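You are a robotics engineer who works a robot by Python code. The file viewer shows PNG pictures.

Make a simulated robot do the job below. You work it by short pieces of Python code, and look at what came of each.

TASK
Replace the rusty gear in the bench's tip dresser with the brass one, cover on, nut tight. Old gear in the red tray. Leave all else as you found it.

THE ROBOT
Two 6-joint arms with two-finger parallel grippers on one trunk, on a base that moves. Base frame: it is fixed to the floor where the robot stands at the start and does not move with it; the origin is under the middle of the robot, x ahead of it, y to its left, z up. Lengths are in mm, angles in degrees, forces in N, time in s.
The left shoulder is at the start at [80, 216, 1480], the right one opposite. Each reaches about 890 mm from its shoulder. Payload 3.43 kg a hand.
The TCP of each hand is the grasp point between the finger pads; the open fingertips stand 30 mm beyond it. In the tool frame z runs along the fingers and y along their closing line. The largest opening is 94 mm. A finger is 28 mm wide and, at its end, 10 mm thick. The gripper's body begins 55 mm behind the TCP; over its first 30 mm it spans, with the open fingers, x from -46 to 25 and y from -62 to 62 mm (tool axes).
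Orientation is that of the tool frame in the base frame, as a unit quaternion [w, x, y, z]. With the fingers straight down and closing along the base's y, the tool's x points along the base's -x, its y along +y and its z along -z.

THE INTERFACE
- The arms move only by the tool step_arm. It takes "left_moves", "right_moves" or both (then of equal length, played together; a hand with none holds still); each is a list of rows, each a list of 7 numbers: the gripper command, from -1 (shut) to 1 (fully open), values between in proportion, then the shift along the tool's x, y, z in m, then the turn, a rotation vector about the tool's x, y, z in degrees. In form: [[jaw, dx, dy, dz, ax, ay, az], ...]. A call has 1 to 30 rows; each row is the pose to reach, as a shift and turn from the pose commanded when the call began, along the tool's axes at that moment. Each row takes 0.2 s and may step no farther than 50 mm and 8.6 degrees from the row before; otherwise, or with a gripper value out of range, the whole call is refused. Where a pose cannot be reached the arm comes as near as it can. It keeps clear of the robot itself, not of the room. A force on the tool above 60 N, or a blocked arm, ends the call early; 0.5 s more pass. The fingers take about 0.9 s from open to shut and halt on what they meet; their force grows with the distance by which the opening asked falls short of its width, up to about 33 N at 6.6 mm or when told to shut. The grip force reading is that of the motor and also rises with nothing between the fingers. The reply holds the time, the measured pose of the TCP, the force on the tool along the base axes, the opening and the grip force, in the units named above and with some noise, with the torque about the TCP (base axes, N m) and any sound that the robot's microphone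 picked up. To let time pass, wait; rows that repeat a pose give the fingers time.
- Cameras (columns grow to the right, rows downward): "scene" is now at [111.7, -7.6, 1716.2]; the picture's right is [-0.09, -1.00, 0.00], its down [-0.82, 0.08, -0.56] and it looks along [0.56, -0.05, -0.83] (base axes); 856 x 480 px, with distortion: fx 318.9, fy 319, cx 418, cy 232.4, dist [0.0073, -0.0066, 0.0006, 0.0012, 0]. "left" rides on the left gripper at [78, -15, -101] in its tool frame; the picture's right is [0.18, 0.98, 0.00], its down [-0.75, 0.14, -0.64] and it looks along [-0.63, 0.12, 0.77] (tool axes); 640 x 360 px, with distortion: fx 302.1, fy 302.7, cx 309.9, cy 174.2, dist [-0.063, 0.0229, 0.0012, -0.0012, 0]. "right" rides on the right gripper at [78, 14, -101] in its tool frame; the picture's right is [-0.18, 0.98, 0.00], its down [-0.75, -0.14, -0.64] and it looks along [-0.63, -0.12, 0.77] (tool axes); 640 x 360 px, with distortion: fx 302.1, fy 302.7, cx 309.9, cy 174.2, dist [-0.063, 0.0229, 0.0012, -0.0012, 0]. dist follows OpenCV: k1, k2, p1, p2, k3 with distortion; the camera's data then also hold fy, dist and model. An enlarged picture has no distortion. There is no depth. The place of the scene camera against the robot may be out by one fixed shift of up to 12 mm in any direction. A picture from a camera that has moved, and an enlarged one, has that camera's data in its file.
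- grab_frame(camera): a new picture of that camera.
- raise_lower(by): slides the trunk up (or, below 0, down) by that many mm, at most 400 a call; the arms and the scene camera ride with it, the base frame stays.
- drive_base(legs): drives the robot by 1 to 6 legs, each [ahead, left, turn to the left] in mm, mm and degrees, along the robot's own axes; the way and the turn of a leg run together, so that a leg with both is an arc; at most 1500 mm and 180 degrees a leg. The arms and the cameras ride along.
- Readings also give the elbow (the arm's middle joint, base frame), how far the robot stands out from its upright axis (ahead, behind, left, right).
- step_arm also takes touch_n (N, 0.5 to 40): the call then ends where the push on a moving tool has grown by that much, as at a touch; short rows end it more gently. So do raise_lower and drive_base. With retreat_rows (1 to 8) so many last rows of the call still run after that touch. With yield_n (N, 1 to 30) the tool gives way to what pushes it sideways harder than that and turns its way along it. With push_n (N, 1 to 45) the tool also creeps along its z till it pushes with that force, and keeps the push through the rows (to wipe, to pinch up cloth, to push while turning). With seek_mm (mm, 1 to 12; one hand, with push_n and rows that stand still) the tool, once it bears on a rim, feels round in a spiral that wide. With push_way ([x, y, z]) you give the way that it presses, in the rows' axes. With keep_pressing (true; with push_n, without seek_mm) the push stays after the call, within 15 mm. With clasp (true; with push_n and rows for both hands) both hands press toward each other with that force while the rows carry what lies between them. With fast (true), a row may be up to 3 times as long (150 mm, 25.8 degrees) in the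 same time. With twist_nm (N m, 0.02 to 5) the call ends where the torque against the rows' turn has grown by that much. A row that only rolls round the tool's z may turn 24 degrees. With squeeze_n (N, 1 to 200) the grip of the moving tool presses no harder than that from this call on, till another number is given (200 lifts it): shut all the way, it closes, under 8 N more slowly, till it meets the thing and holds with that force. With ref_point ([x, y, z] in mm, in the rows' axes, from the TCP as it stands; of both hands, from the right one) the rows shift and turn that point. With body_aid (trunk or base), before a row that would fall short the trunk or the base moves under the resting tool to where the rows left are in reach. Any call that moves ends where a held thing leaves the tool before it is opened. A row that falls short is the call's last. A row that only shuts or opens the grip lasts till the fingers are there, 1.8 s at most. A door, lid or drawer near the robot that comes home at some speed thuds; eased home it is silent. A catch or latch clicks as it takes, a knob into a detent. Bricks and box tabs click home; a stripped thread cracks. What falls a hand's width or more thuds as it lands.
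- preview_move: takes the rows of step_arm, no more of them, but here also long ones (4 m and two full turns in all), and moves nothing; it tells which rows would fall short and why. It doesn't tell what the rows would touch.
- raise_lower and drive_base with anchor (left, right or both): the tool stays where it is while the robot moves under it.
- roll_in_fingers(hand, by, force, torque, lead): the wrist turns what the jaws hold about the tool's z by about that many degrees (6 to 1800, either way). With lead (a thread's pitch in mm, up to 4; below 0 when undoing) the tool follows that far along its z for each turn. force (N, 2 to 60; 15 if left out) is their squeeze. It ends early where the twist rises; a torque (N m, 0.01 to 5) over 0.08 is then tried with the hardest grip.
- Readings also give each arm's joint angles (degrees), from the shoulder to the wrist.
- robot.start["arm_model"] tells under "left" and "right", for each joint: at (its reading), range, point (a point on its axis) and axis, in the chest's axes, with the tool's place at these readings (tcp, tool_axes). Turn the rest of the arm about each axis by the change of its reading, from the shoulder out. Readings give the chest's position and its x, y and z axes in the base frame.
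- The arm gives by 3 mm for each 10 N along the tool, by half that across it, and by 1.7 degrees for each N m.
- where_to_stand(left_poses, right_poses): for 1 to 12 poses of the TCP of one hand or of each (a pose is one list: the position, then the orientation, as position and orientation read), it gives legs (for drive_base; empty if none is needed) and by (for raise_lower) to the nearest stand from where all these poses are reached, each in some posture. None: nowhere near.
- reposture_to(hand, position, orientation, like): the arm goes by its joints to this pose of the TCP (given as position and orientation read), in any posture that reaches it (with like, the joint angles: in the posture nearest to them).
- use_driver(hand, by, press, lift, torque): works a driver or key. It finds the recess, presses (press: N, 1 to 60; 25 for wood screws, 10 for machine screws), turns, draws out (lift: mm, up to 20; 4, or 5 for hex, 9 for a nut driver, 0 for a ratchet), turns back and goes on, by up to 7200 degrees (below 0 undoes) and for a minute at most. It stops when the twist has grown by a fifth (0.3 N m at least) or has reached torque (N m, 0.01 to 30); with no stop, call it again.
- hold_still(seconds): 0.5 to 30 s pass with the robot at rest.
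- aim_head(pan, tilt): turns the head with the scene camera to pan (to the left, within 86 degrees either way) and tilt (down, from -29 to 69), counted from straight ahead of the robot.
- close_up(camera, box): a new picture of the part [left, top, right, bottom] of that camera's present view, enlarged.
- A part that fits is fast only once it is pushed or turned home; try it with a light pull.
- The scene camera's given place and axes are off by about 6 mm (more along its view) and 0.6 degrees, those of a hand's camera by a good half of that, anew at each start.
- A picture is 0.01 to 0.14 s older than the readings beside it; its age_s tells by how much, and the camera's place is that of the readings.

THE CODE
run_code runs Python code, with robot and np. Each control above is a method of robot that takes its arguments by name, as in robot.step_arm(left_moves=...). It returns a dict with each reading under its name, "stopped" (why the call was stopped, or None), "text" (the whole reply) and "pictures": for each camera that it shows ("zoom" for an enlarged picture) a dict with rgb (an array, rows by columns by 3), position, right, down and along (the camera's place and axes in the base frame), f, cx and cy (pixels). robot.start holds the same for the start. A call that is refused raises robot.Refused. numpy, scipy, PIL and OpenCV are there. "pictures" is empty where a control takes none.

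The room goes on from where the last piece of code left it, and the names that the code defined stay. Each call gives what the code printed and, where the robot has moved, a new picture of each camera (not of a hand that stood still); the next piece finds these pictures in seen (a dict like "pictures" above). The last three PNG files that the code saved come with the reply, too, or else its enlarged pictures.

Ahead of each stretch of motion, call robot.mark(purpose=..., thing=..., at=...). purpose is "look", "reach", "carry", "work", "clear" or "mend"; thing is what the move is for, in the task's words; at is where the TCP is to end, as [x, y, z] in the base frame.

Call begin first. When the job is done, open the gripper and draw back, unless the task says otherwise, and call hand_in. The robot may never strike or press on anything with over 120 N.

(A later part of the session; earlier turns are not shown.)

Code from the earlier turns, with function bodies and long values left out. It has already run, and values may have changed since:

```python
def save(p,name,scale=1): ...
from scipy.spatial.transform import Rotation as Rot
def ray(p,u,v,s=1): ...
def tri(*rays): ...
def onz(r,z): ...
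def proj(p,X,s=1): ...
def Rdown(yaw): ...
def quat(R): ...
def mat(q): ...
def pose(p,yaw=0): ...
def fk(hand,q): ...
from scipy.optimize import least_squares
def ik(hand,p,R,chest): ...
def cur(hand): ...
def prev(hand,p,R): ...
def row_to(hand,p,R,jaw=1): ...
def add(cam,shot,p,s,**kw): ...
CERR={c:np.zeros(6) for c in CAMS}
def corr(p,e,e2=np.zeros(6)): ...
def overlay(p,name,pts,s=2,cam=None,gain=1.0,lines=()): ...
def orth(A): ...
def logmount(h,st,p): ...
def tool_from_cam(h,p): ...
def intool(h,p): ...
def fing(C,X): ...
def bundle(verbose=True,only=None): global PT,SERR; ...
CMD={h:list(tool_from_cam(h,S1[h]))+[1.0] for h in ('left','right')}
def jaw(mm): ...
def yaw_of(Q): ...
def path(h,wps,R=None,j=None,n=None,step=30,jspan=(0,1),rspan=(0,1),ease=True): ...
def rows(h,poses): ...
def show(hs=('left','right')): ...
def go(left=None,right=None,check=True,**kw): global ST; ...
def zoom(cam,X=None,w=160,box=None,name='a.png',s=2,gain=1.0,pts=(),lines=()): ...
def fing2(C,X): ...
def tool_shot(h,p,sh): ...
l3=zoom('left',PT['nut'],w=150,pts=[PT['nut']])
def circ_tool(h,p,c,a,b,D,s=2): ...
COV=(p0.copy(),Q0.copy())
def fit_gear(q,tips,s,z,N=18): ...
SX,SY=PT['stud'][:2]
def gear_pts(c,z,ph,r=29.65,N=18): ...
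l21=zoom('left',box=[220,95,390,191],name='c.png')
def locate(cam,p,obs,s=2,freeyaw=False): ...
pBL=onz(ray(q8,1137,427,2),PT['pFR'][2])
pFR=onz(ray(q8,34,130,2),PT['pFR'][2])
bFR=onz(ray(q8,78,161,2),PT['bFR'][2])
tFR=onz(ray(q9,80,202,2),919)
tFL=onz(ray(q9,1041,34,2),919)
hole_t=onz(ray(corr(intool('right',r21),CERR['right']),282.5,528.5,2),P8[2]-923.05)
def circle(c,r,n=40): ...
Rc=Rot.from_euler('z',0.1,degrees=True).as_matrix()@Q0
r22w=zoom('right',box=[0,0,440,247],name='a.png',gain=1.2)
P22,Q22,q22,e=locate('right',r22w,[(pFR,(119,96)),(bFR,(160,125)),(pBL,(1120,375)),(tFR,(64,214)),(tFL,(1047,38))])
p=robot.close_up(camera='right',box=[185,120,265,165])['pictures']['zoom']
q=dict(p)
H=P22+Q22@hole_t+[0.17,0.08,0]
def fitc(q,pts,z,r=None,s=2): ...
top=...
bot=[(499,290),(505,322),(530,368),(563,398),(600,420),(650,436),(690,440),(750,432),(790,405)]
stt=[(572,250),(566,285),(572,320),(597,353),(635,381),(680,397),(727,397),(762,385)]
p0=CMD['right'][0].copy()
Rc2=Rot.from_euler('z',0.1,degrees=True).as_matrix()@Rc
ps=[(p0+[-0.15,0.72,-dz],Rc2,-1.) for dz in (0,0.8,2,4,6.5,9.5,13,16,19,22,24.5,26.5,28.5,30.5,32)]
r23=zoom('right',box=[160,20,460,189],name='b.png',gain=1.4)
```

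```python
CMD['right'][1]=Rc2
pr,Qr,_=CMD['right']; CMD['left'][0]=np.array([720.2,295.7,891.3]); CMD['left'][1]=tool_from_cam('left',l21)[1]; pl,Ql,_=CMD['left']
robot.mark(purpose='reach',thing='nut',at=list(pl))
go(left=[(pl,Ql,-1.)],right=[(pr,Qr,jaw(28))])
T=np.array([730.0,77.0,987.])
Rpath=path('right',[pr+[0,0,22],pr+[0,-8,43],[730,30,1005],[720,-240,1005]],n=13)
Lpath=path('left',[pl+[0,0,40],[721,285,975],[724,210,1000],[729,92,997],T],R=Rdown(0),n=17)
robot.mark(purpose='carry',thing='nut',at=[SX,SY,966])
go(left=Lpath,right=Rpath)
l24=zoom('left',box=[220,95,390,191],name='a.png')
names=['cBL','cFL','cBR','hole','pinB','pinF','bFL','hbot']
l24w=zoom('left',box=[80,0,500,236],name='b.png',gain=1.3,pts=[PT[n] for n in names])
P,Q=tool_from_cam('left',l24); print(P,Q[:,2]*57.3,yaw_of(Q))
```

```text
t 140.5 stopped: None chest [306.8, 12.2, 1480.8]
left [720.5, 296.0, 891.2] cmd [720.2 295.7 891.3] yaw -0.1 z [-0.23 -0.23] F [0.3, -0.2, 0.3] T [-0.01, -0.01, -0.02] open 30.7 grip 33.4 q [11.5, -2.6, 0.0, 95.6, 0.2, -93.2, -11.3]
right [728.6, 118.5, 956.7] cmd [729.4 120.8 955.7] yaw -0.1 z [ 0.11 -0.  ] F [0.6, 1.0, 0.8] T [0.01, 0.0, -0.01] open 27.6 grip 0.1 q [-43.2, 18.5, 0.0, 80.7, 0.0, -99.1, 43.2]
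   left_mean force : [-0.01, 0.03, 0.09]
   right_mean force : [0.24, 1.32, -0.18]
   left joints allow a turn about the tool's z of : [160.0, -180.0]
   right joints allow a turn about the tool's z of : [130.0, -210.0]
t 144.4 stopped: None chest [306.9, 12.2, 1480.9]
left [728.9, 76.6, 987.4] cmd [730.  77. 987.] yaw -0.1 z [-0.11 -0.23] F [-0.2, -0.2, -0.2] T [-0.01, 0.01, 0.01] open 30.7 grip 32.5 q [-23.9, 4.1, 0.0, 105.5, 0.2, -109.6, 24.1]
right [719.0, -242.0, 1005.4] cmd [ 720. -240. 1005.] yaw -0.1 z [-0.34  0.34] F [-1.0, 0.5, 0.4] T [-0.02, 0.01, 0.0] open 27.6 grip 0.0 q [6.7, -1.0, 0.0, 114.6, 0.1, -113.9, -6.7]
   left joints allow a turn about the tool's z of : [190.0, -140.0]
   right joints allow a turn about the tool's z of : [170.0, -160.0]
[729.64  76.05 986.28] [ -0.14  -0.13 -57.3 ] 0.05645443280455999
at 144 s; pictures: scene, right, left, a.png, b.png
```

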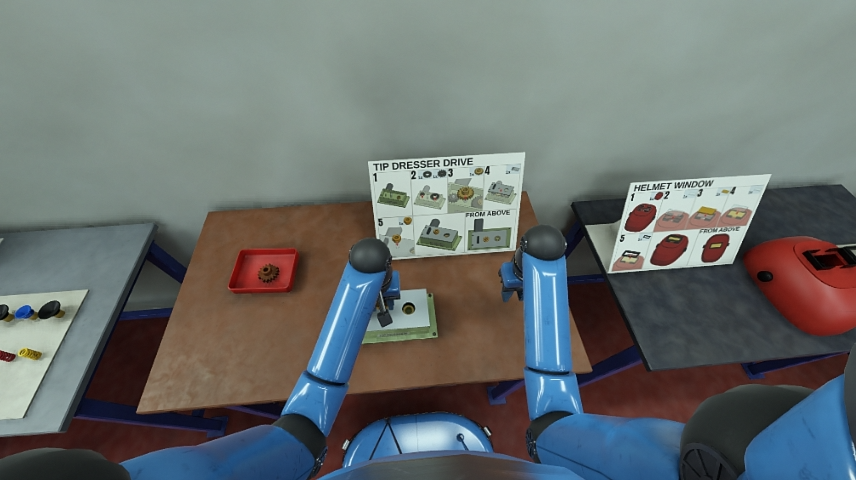

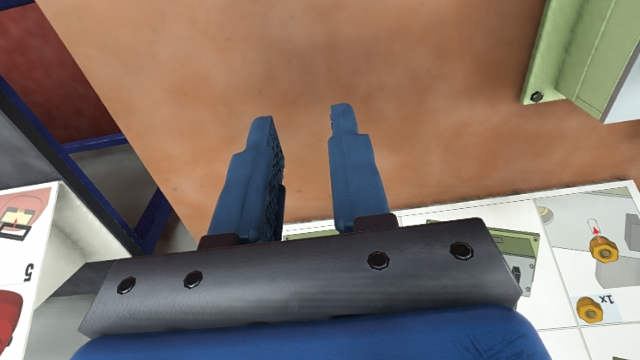

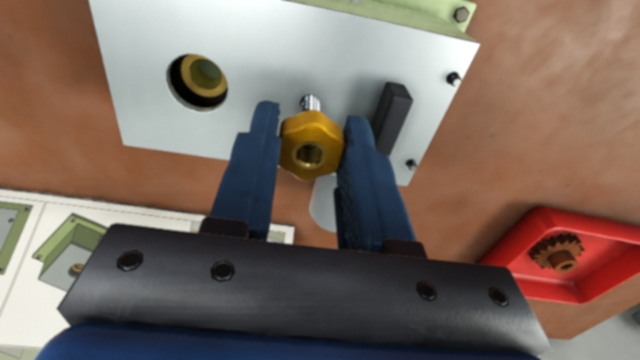

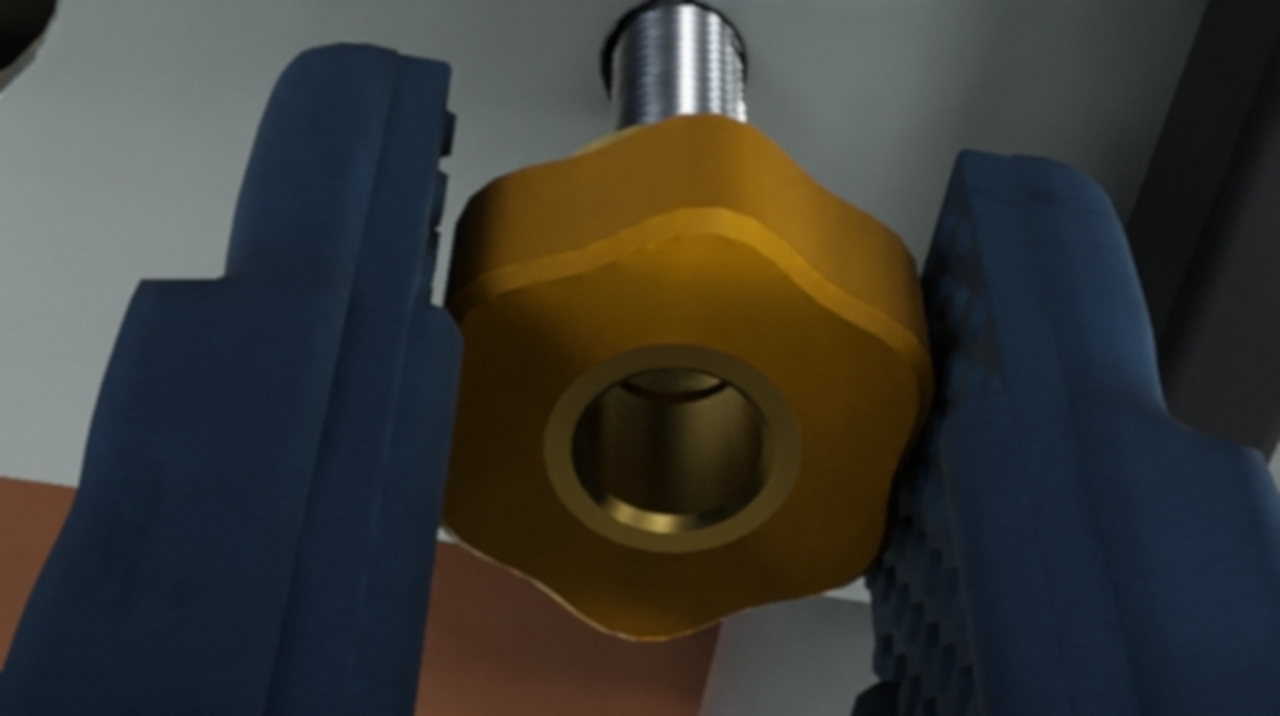

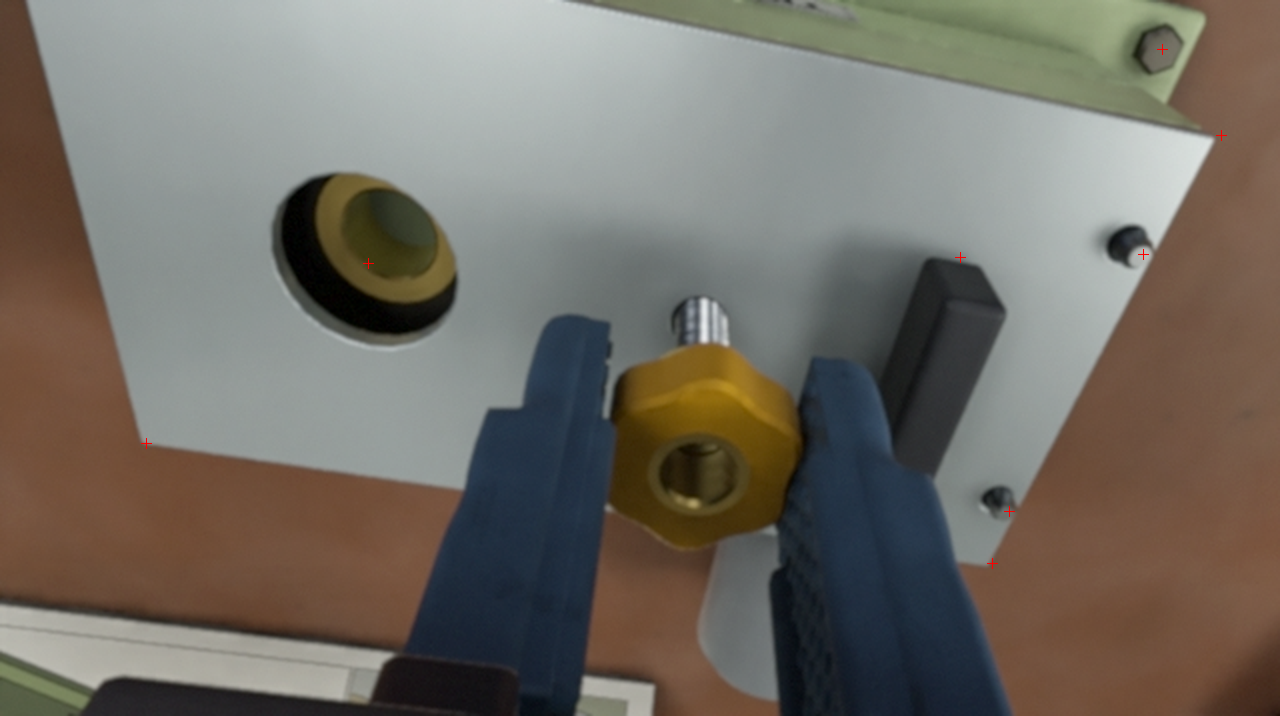

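```python
P24,Q24,q24,e=locate('left',l24w,[(PT['bFL'],(1160,50)),(PT['pinF'],(1140,256)),(PT['pinB'],(1005,511)),(PT['cFL']+[0,-.35,0],(1215,137)),(PT['cBR']+[0,-.35,0],(141,442)),(PT['cBL']+[0,-.35,0],(988,566))])
print(P24,e,Q24[:,2]*57.3)
print(circ_tool('left',l24,(672,448),(544,444),(800,453),15.29))
for z in (13.3,13.8,14.3):
    nt=onz(ray(corr(intool('left',l24),CERR['left']),672,448,2),z); print(nt,'bottom',P24+Q24@(nt+[0,0,21.7]))
q=dict(l24); q.update({k:q24[k] for k in ('position','right','down','along')})
print('stud',PT['stud'],'stud sides',[onz(ray(q,u,110,2),928.5) for u in (613,747)],'cover hole',fitc(q,[(601,62),(609,32),(635,7),(715,10),(740,37),(747,70),(608,92)],923.05,5.5))
```

```text
[729.44  76.75 986.22] 1.6444111849318688 [ -0.12  -0.15 -57.3 ]
[ 0.03  0.16 13.2 ]
[-0.04  0.17 13.3 ] bottom [729.41  76.83 951.22]
[-0.41  0.24 13.8 ] bottom [729.77  76.9  950.72]
[-0.77  0.31 14.3 ] bottom [730.13  76.96 950.21]
stud [729.59  77.16 944.74] stud sides [array([731.38,  72.65, 928.5 ]), array([729.53,  82.56, 928.5 ])] cover hole (array([729.56,  76.92,   5.  ]), np.float64(0.18400210450832688))
at 144 s; pictures: none, as the robot has not moved
```

```python
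CMD['left'][0]=P24.copy(); p0,Q0,_=CMD['left']
ps=[(p0+[0.1,0.4,-dz],Q0,-1.) for dz in (1.5,3.5,5.5,7.5,10,13,16,18.5,20.5,22.5,24.5,26)]
robot.mark(purpose='carry',thing='nut',at=[SX,SY,965])
go(left=ps,touch_n=6)
l25=zoom('left',box=[220,95,390,191],name='a.png',gain=1.3)
P,Q=tool_from_cam('left',l25); print(P,Q[:,2]*57.3,yaw_of(Q))
```

```text
t 147.5 stopped: stopped in row 12 (left hand): the force on the tool changed by as much as was asked; the commanded pose now lies on the row's line, as far along as the tool got chest [306.5, 12.3, 1480.8]
left [729.5, 78.1, 963.8] cmd [729.5  78.1 963.8] yaw 0.0 z [ 0.34 -0.11] F [-0.9, 0.1, 1.3] T [-0.02, 0.04, -0.01] open 30.7 grip 32.8 q [-23.8, 3.3, 0.0, 102.0, 0.1, -105.1, 24.1]
   left joints allow a turn about the tool's z of : [190.0, -140.0]
   stopped in row 12 (left hand) : the force on the tool changed by as much as was asked; the commanded pose now lies on the row's line, as far along as the tool got
[729.9   76.05 962.38] [  0.17  -0.19 -57.3 ] -0.009711723474848034
at 147 s; pictures: scene, left, a.png
```

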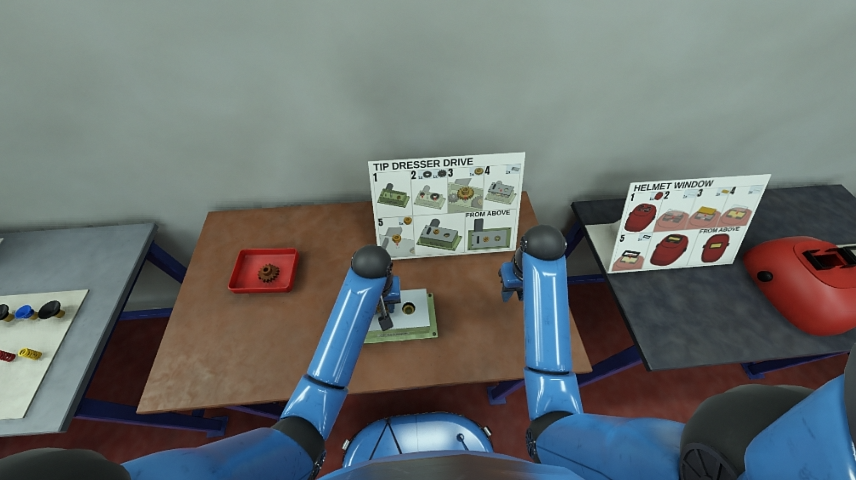

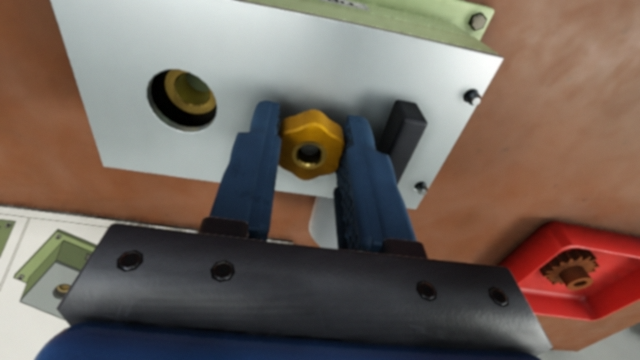

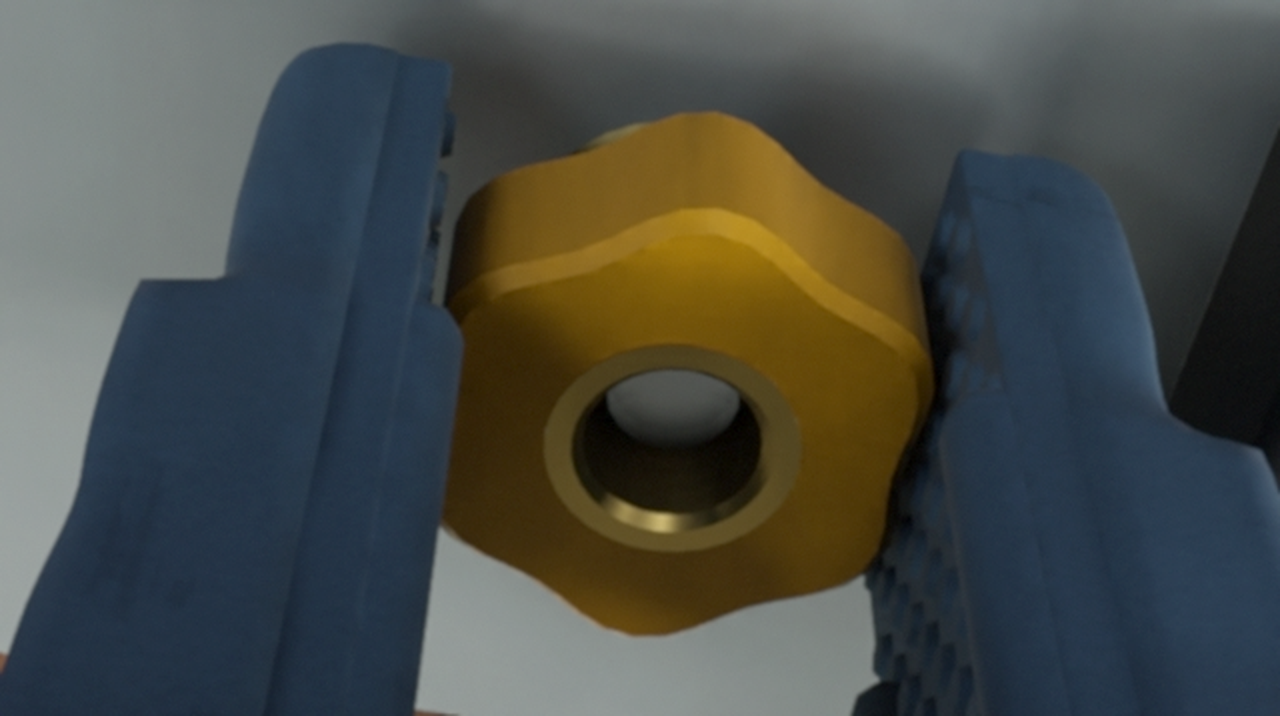

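```python
robot.mark(purpose='work',thing='nut',at=[SX,SY,958])
ST=robot.roll_in_fingers(hand='left',by=1800,force=22,torque=1.0,lead=1.5)
show(('left',))
l26=zoom('left',box=[220,95,390,191],name='a.png',gain=1.3)
P,Q=tool_from_cam('left',l26); print(P,Q[:,2]*57.3,yaw_of(Q))
```

```text
t 220.1 stopped: it turns too hard, or the strokes slip, at about 0.51 N m chest [306.9, 12.1, 1480.8]
left [728.4, 76.4, 956.8] cmd [729.5  78.1 963.8] yaw 40.9 z [0.35 0.37] F [-0.1, 0.4, -0.1] T [-0.03, 0.01, 0.01] open 47.6 grip 0.0 q [-24.3, 3.1, 0.0, 101.3, -0.5, -104.2, 65.3]
   left_mean force : [-0.09, 0.26, 0.7]
   right_mean force : [-0.32, 0.16, 0.15]
   fingers rolled : 1509.0
   strokes : 12
[728.85  76.27 957.87] [  0.18   0.29 -57.3 ] 40.99590747519246
at 220 s; pictures: scene, left, a.png
```

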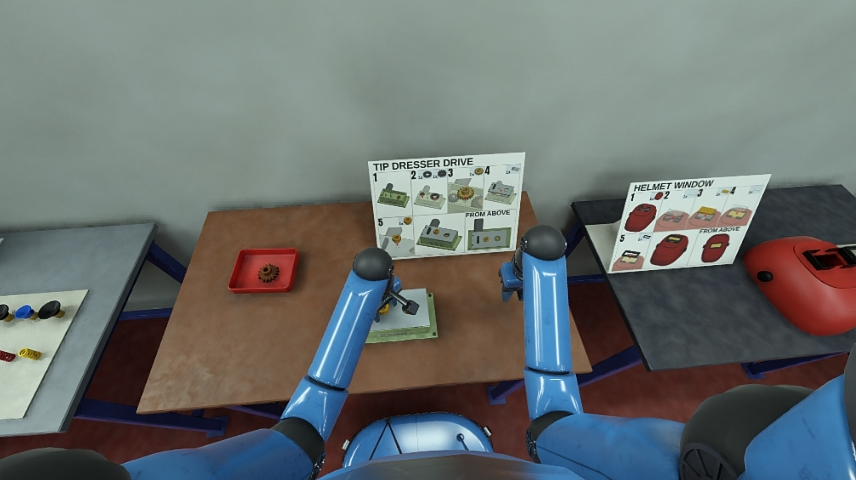

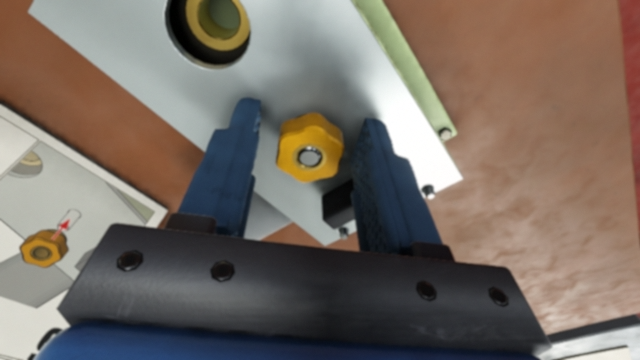

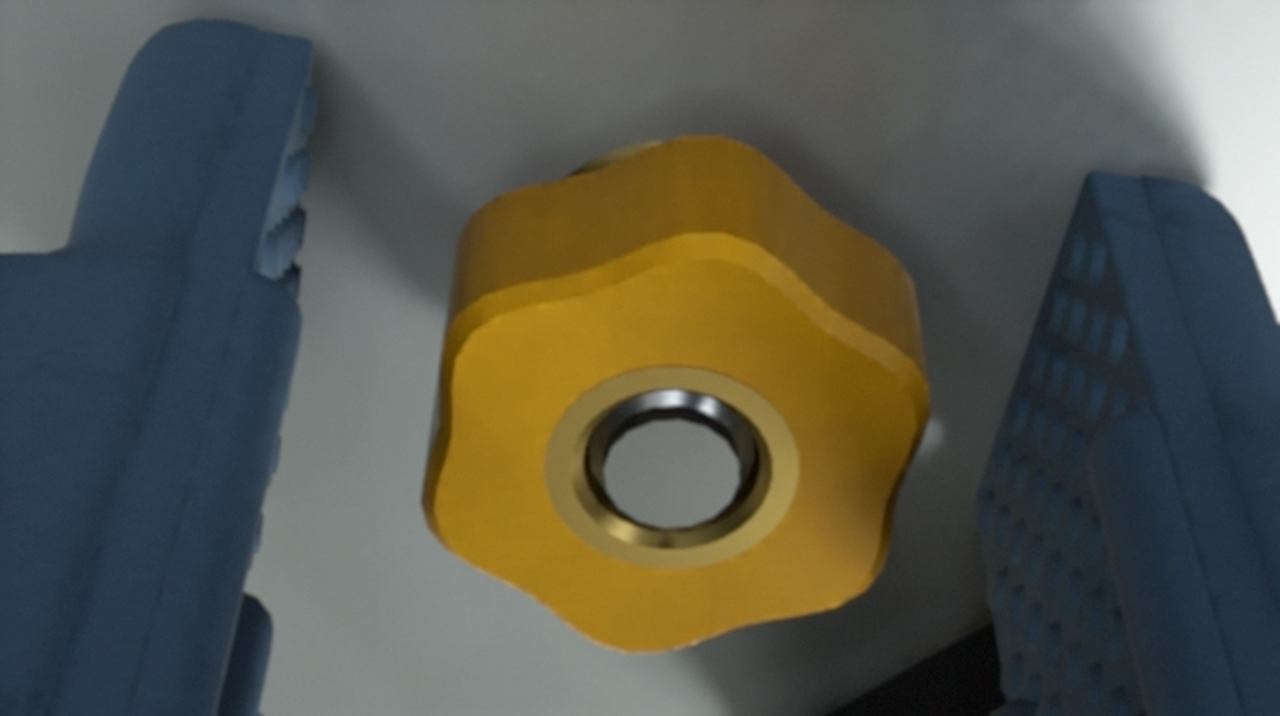

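```python
from scipy.ndimage import map_coordinates, gaussian_filter
def edge_circle(p,c0,z,r,chan,sign,angs,w=0.6):
    q=corr(intool('left',p),CERR['left']); im=gaussian_filter(chan(p['rgb'].astype(float)),0.6); c=np.array(c0[:2])
    for it in range(3):
        pts=[]
        for a in angs:
            rr=np.linspace(r-w,r+w,41); X=np.c_[c[0]+rr*np.cos(a),c[1]+rr*np.sin(a),np.full(41,z)]
            uv=proj(q,X); g=sign*np.gradient(map_coordinates(im,[uv[:,1],uv[:,0]],order=3)); pts.append(X[np.argmax(g),:2])
        pts=np.array(pts); s=least_squares(lambda a:np.linalg.norm(pts-a[:2],axis=1)-a[2],np.r_[c,r],loss='soft_l1',f_scale=0.05); c=s.x[:2]
    return s.x
A=np.linspace(0,2*np.pi,72,endpoint=False)
for nm,p,uv,uv2 in (('start',l3,(631,367),(631,375)),('now',l26,(672,467),(672,473))):
    q=corr(intool('left',p),CERR['left']); z=13.7
    a=edge_circle(p,onz(ray(q,*uv,2),z),z,7.63,lambda i:i[...,2],-1,A)
    b=edge_circle(p,onz(ray(q,*uv2,2),z),z,4.1,lambda i:i[...,2],-1,A,w=0.4)
    print(nm,a,b,'stud stands out by %.2f'%((a[0]-b[0])*(z-q['position'][2])/(q['position'][0]-a[0])))
l26w=zoom('left',box=[0,0,500,281],name='b.png',gain=1.1,pts=[PT[n] for n in ['cBL','cFL','cBR','hole','pinB','pinF','bFL']])
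```

```text
start [-0.33 -0.36  7.62] [-0.51 -0.34  4.08] stud stands out by 0.25
now [-2.11  0.49  7.67] [-2.3   0.54  4.11] stud stands out by 0.26
at 220 s; pictures: b.png
```

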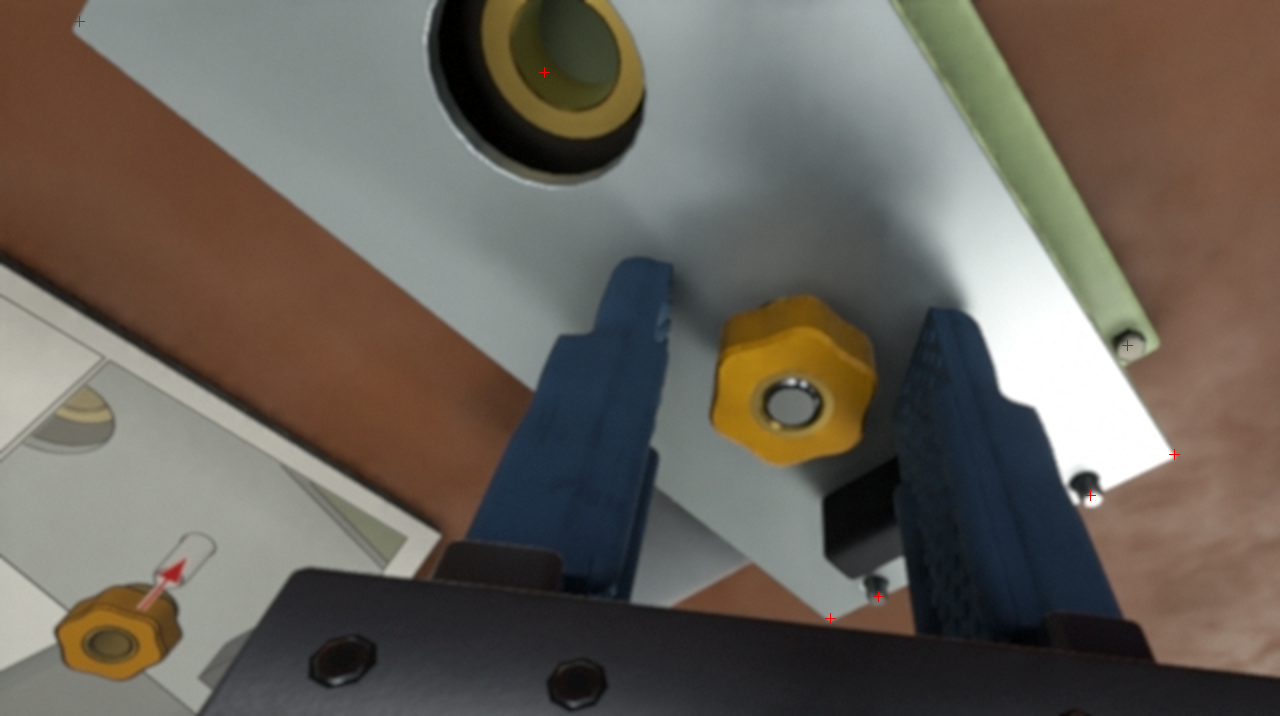

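```python
P,Q=tool_from_cam('left',l26); CMD['left']=[P,Q,jaw(47.6)]
robot.mark(purpose='clear',thing='nut',at=[700,250,1005])
Lpath=path('left',[P+[0,0,22],P+[0,6,42],[718,150,1005],[700,250,1005]],R=Rdown(0),j=1.,n=13,rspan=(0.2,1),jspan=(0.22,1))
pr,Qr,jr=CMD['right']
go(left=Lpath,right=[(pr,Qr,float(j)) for j in np.linspace(jr,1,14)[1:]])
a=zoom('scene',box=[335,275,455,350],name='a.png',s=1.5,gain=1.2)
b=zoom('left',box=[270,150,560,313],name='b.png',gain=1.2)
c=zoom('scene',box=[130,140,610,420],name='c.png',s=1.5,gain=1.1)
```

```text
t 223.2 stopped: None chest [306.7, 12.4, 1480.8]
left [698.3, 251.0, 1004.3] cmd [ 700.  250. 1005.] yaw 0.3 z [ 0.34 -0.23] F [-0.1, 0.5, -0.3] T [0.0, 0.01, -0.01] open 91.9 grip 0.1 q [4.2, -5.1, 0.0, 119.0, 0.2, -113.6, -3.7]
right [719.0, -242.2, 1005.4] cmd [ 720. -240. 1005.] yaw -0.1 z [-0.46  0.46] F [0.1, 0.3, 0.3] T [0.02, 0.02, 0.0] open 93.3 grip 0.1 q [6.8, -0.9, 0.0, 114.4, 0.3, -114.0, -6.8]
   left joints allow a turn about the tool's z of : [160.0, -170.0]
   right joints allow a turn about the tool's z of : [170.0, -160.0]
at 223 s; pictures: scene, right, left, a.png, b.png, c.png
```

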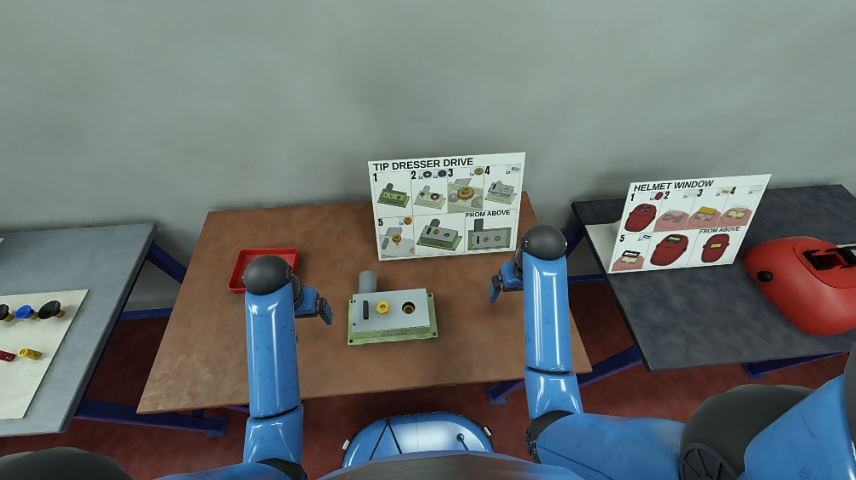

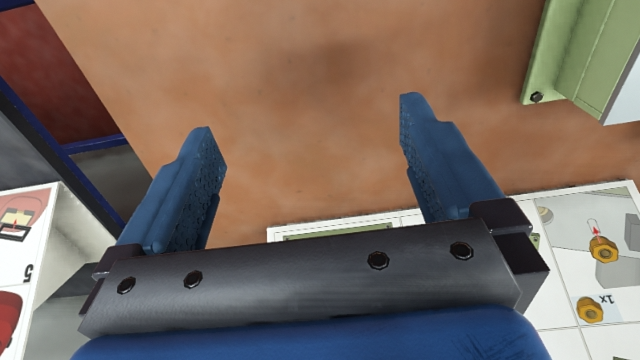

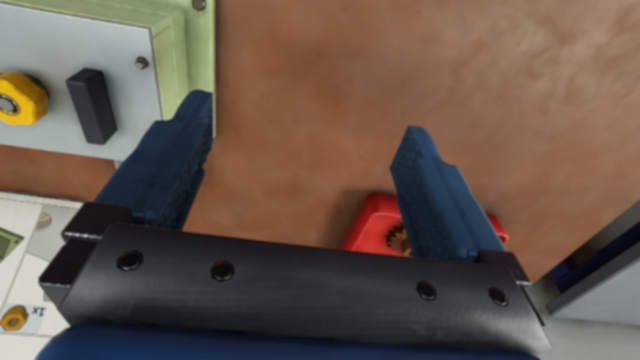

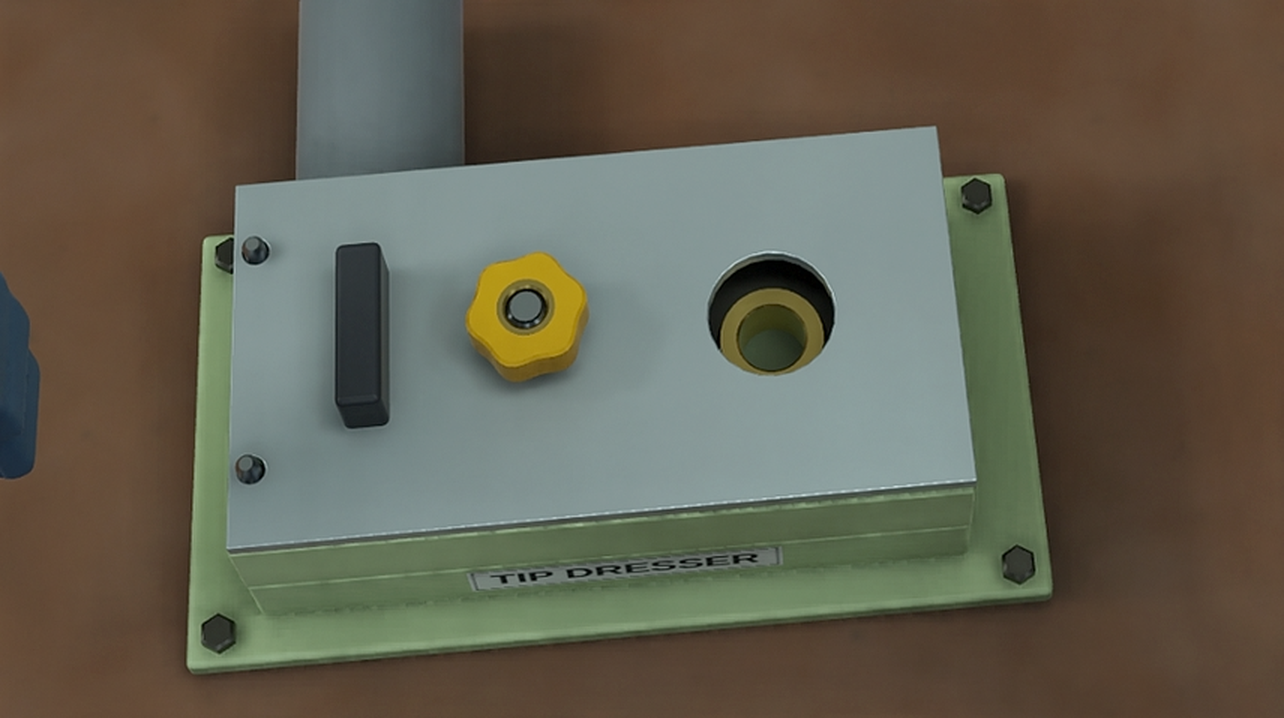

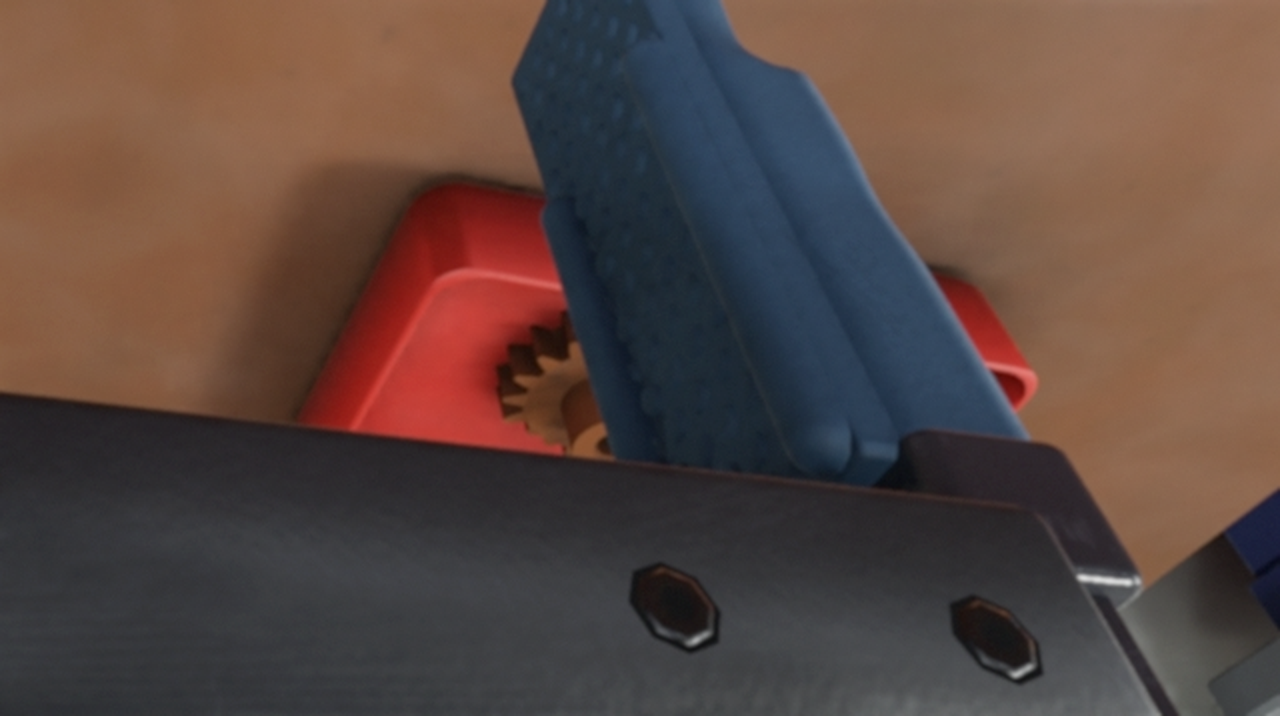

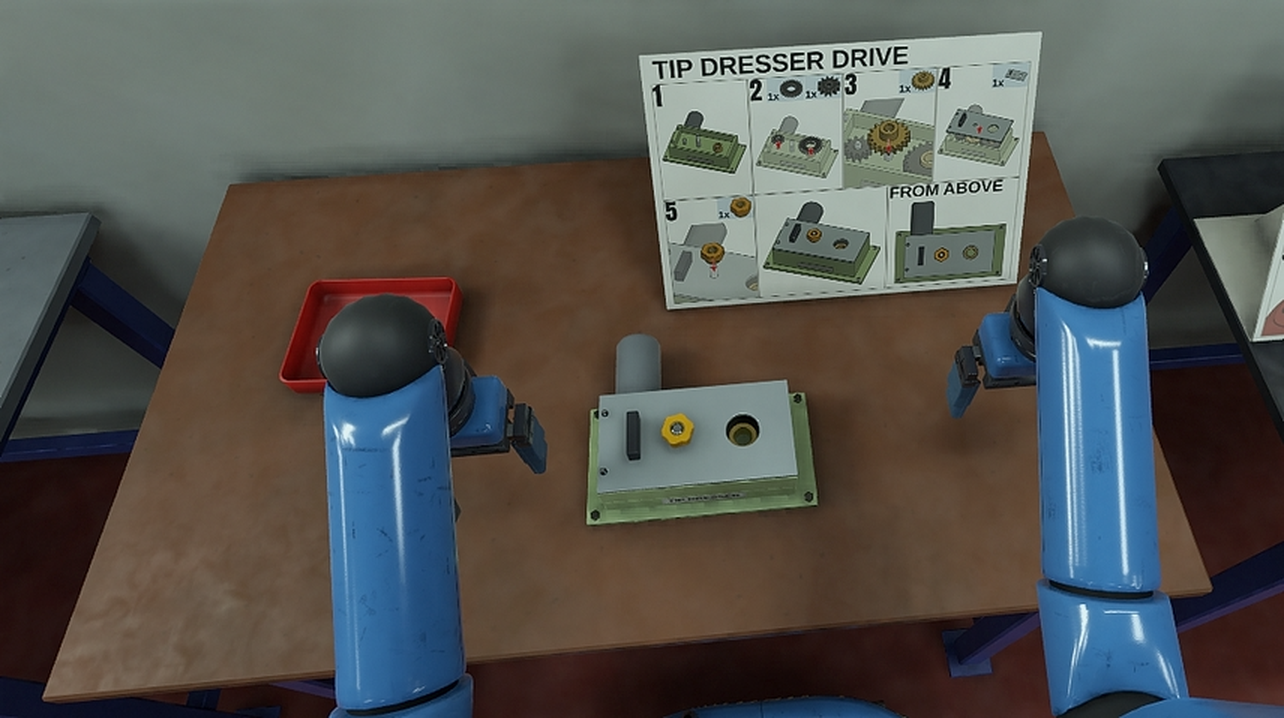

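Request:
hand_in()

```text
Handed in.
```

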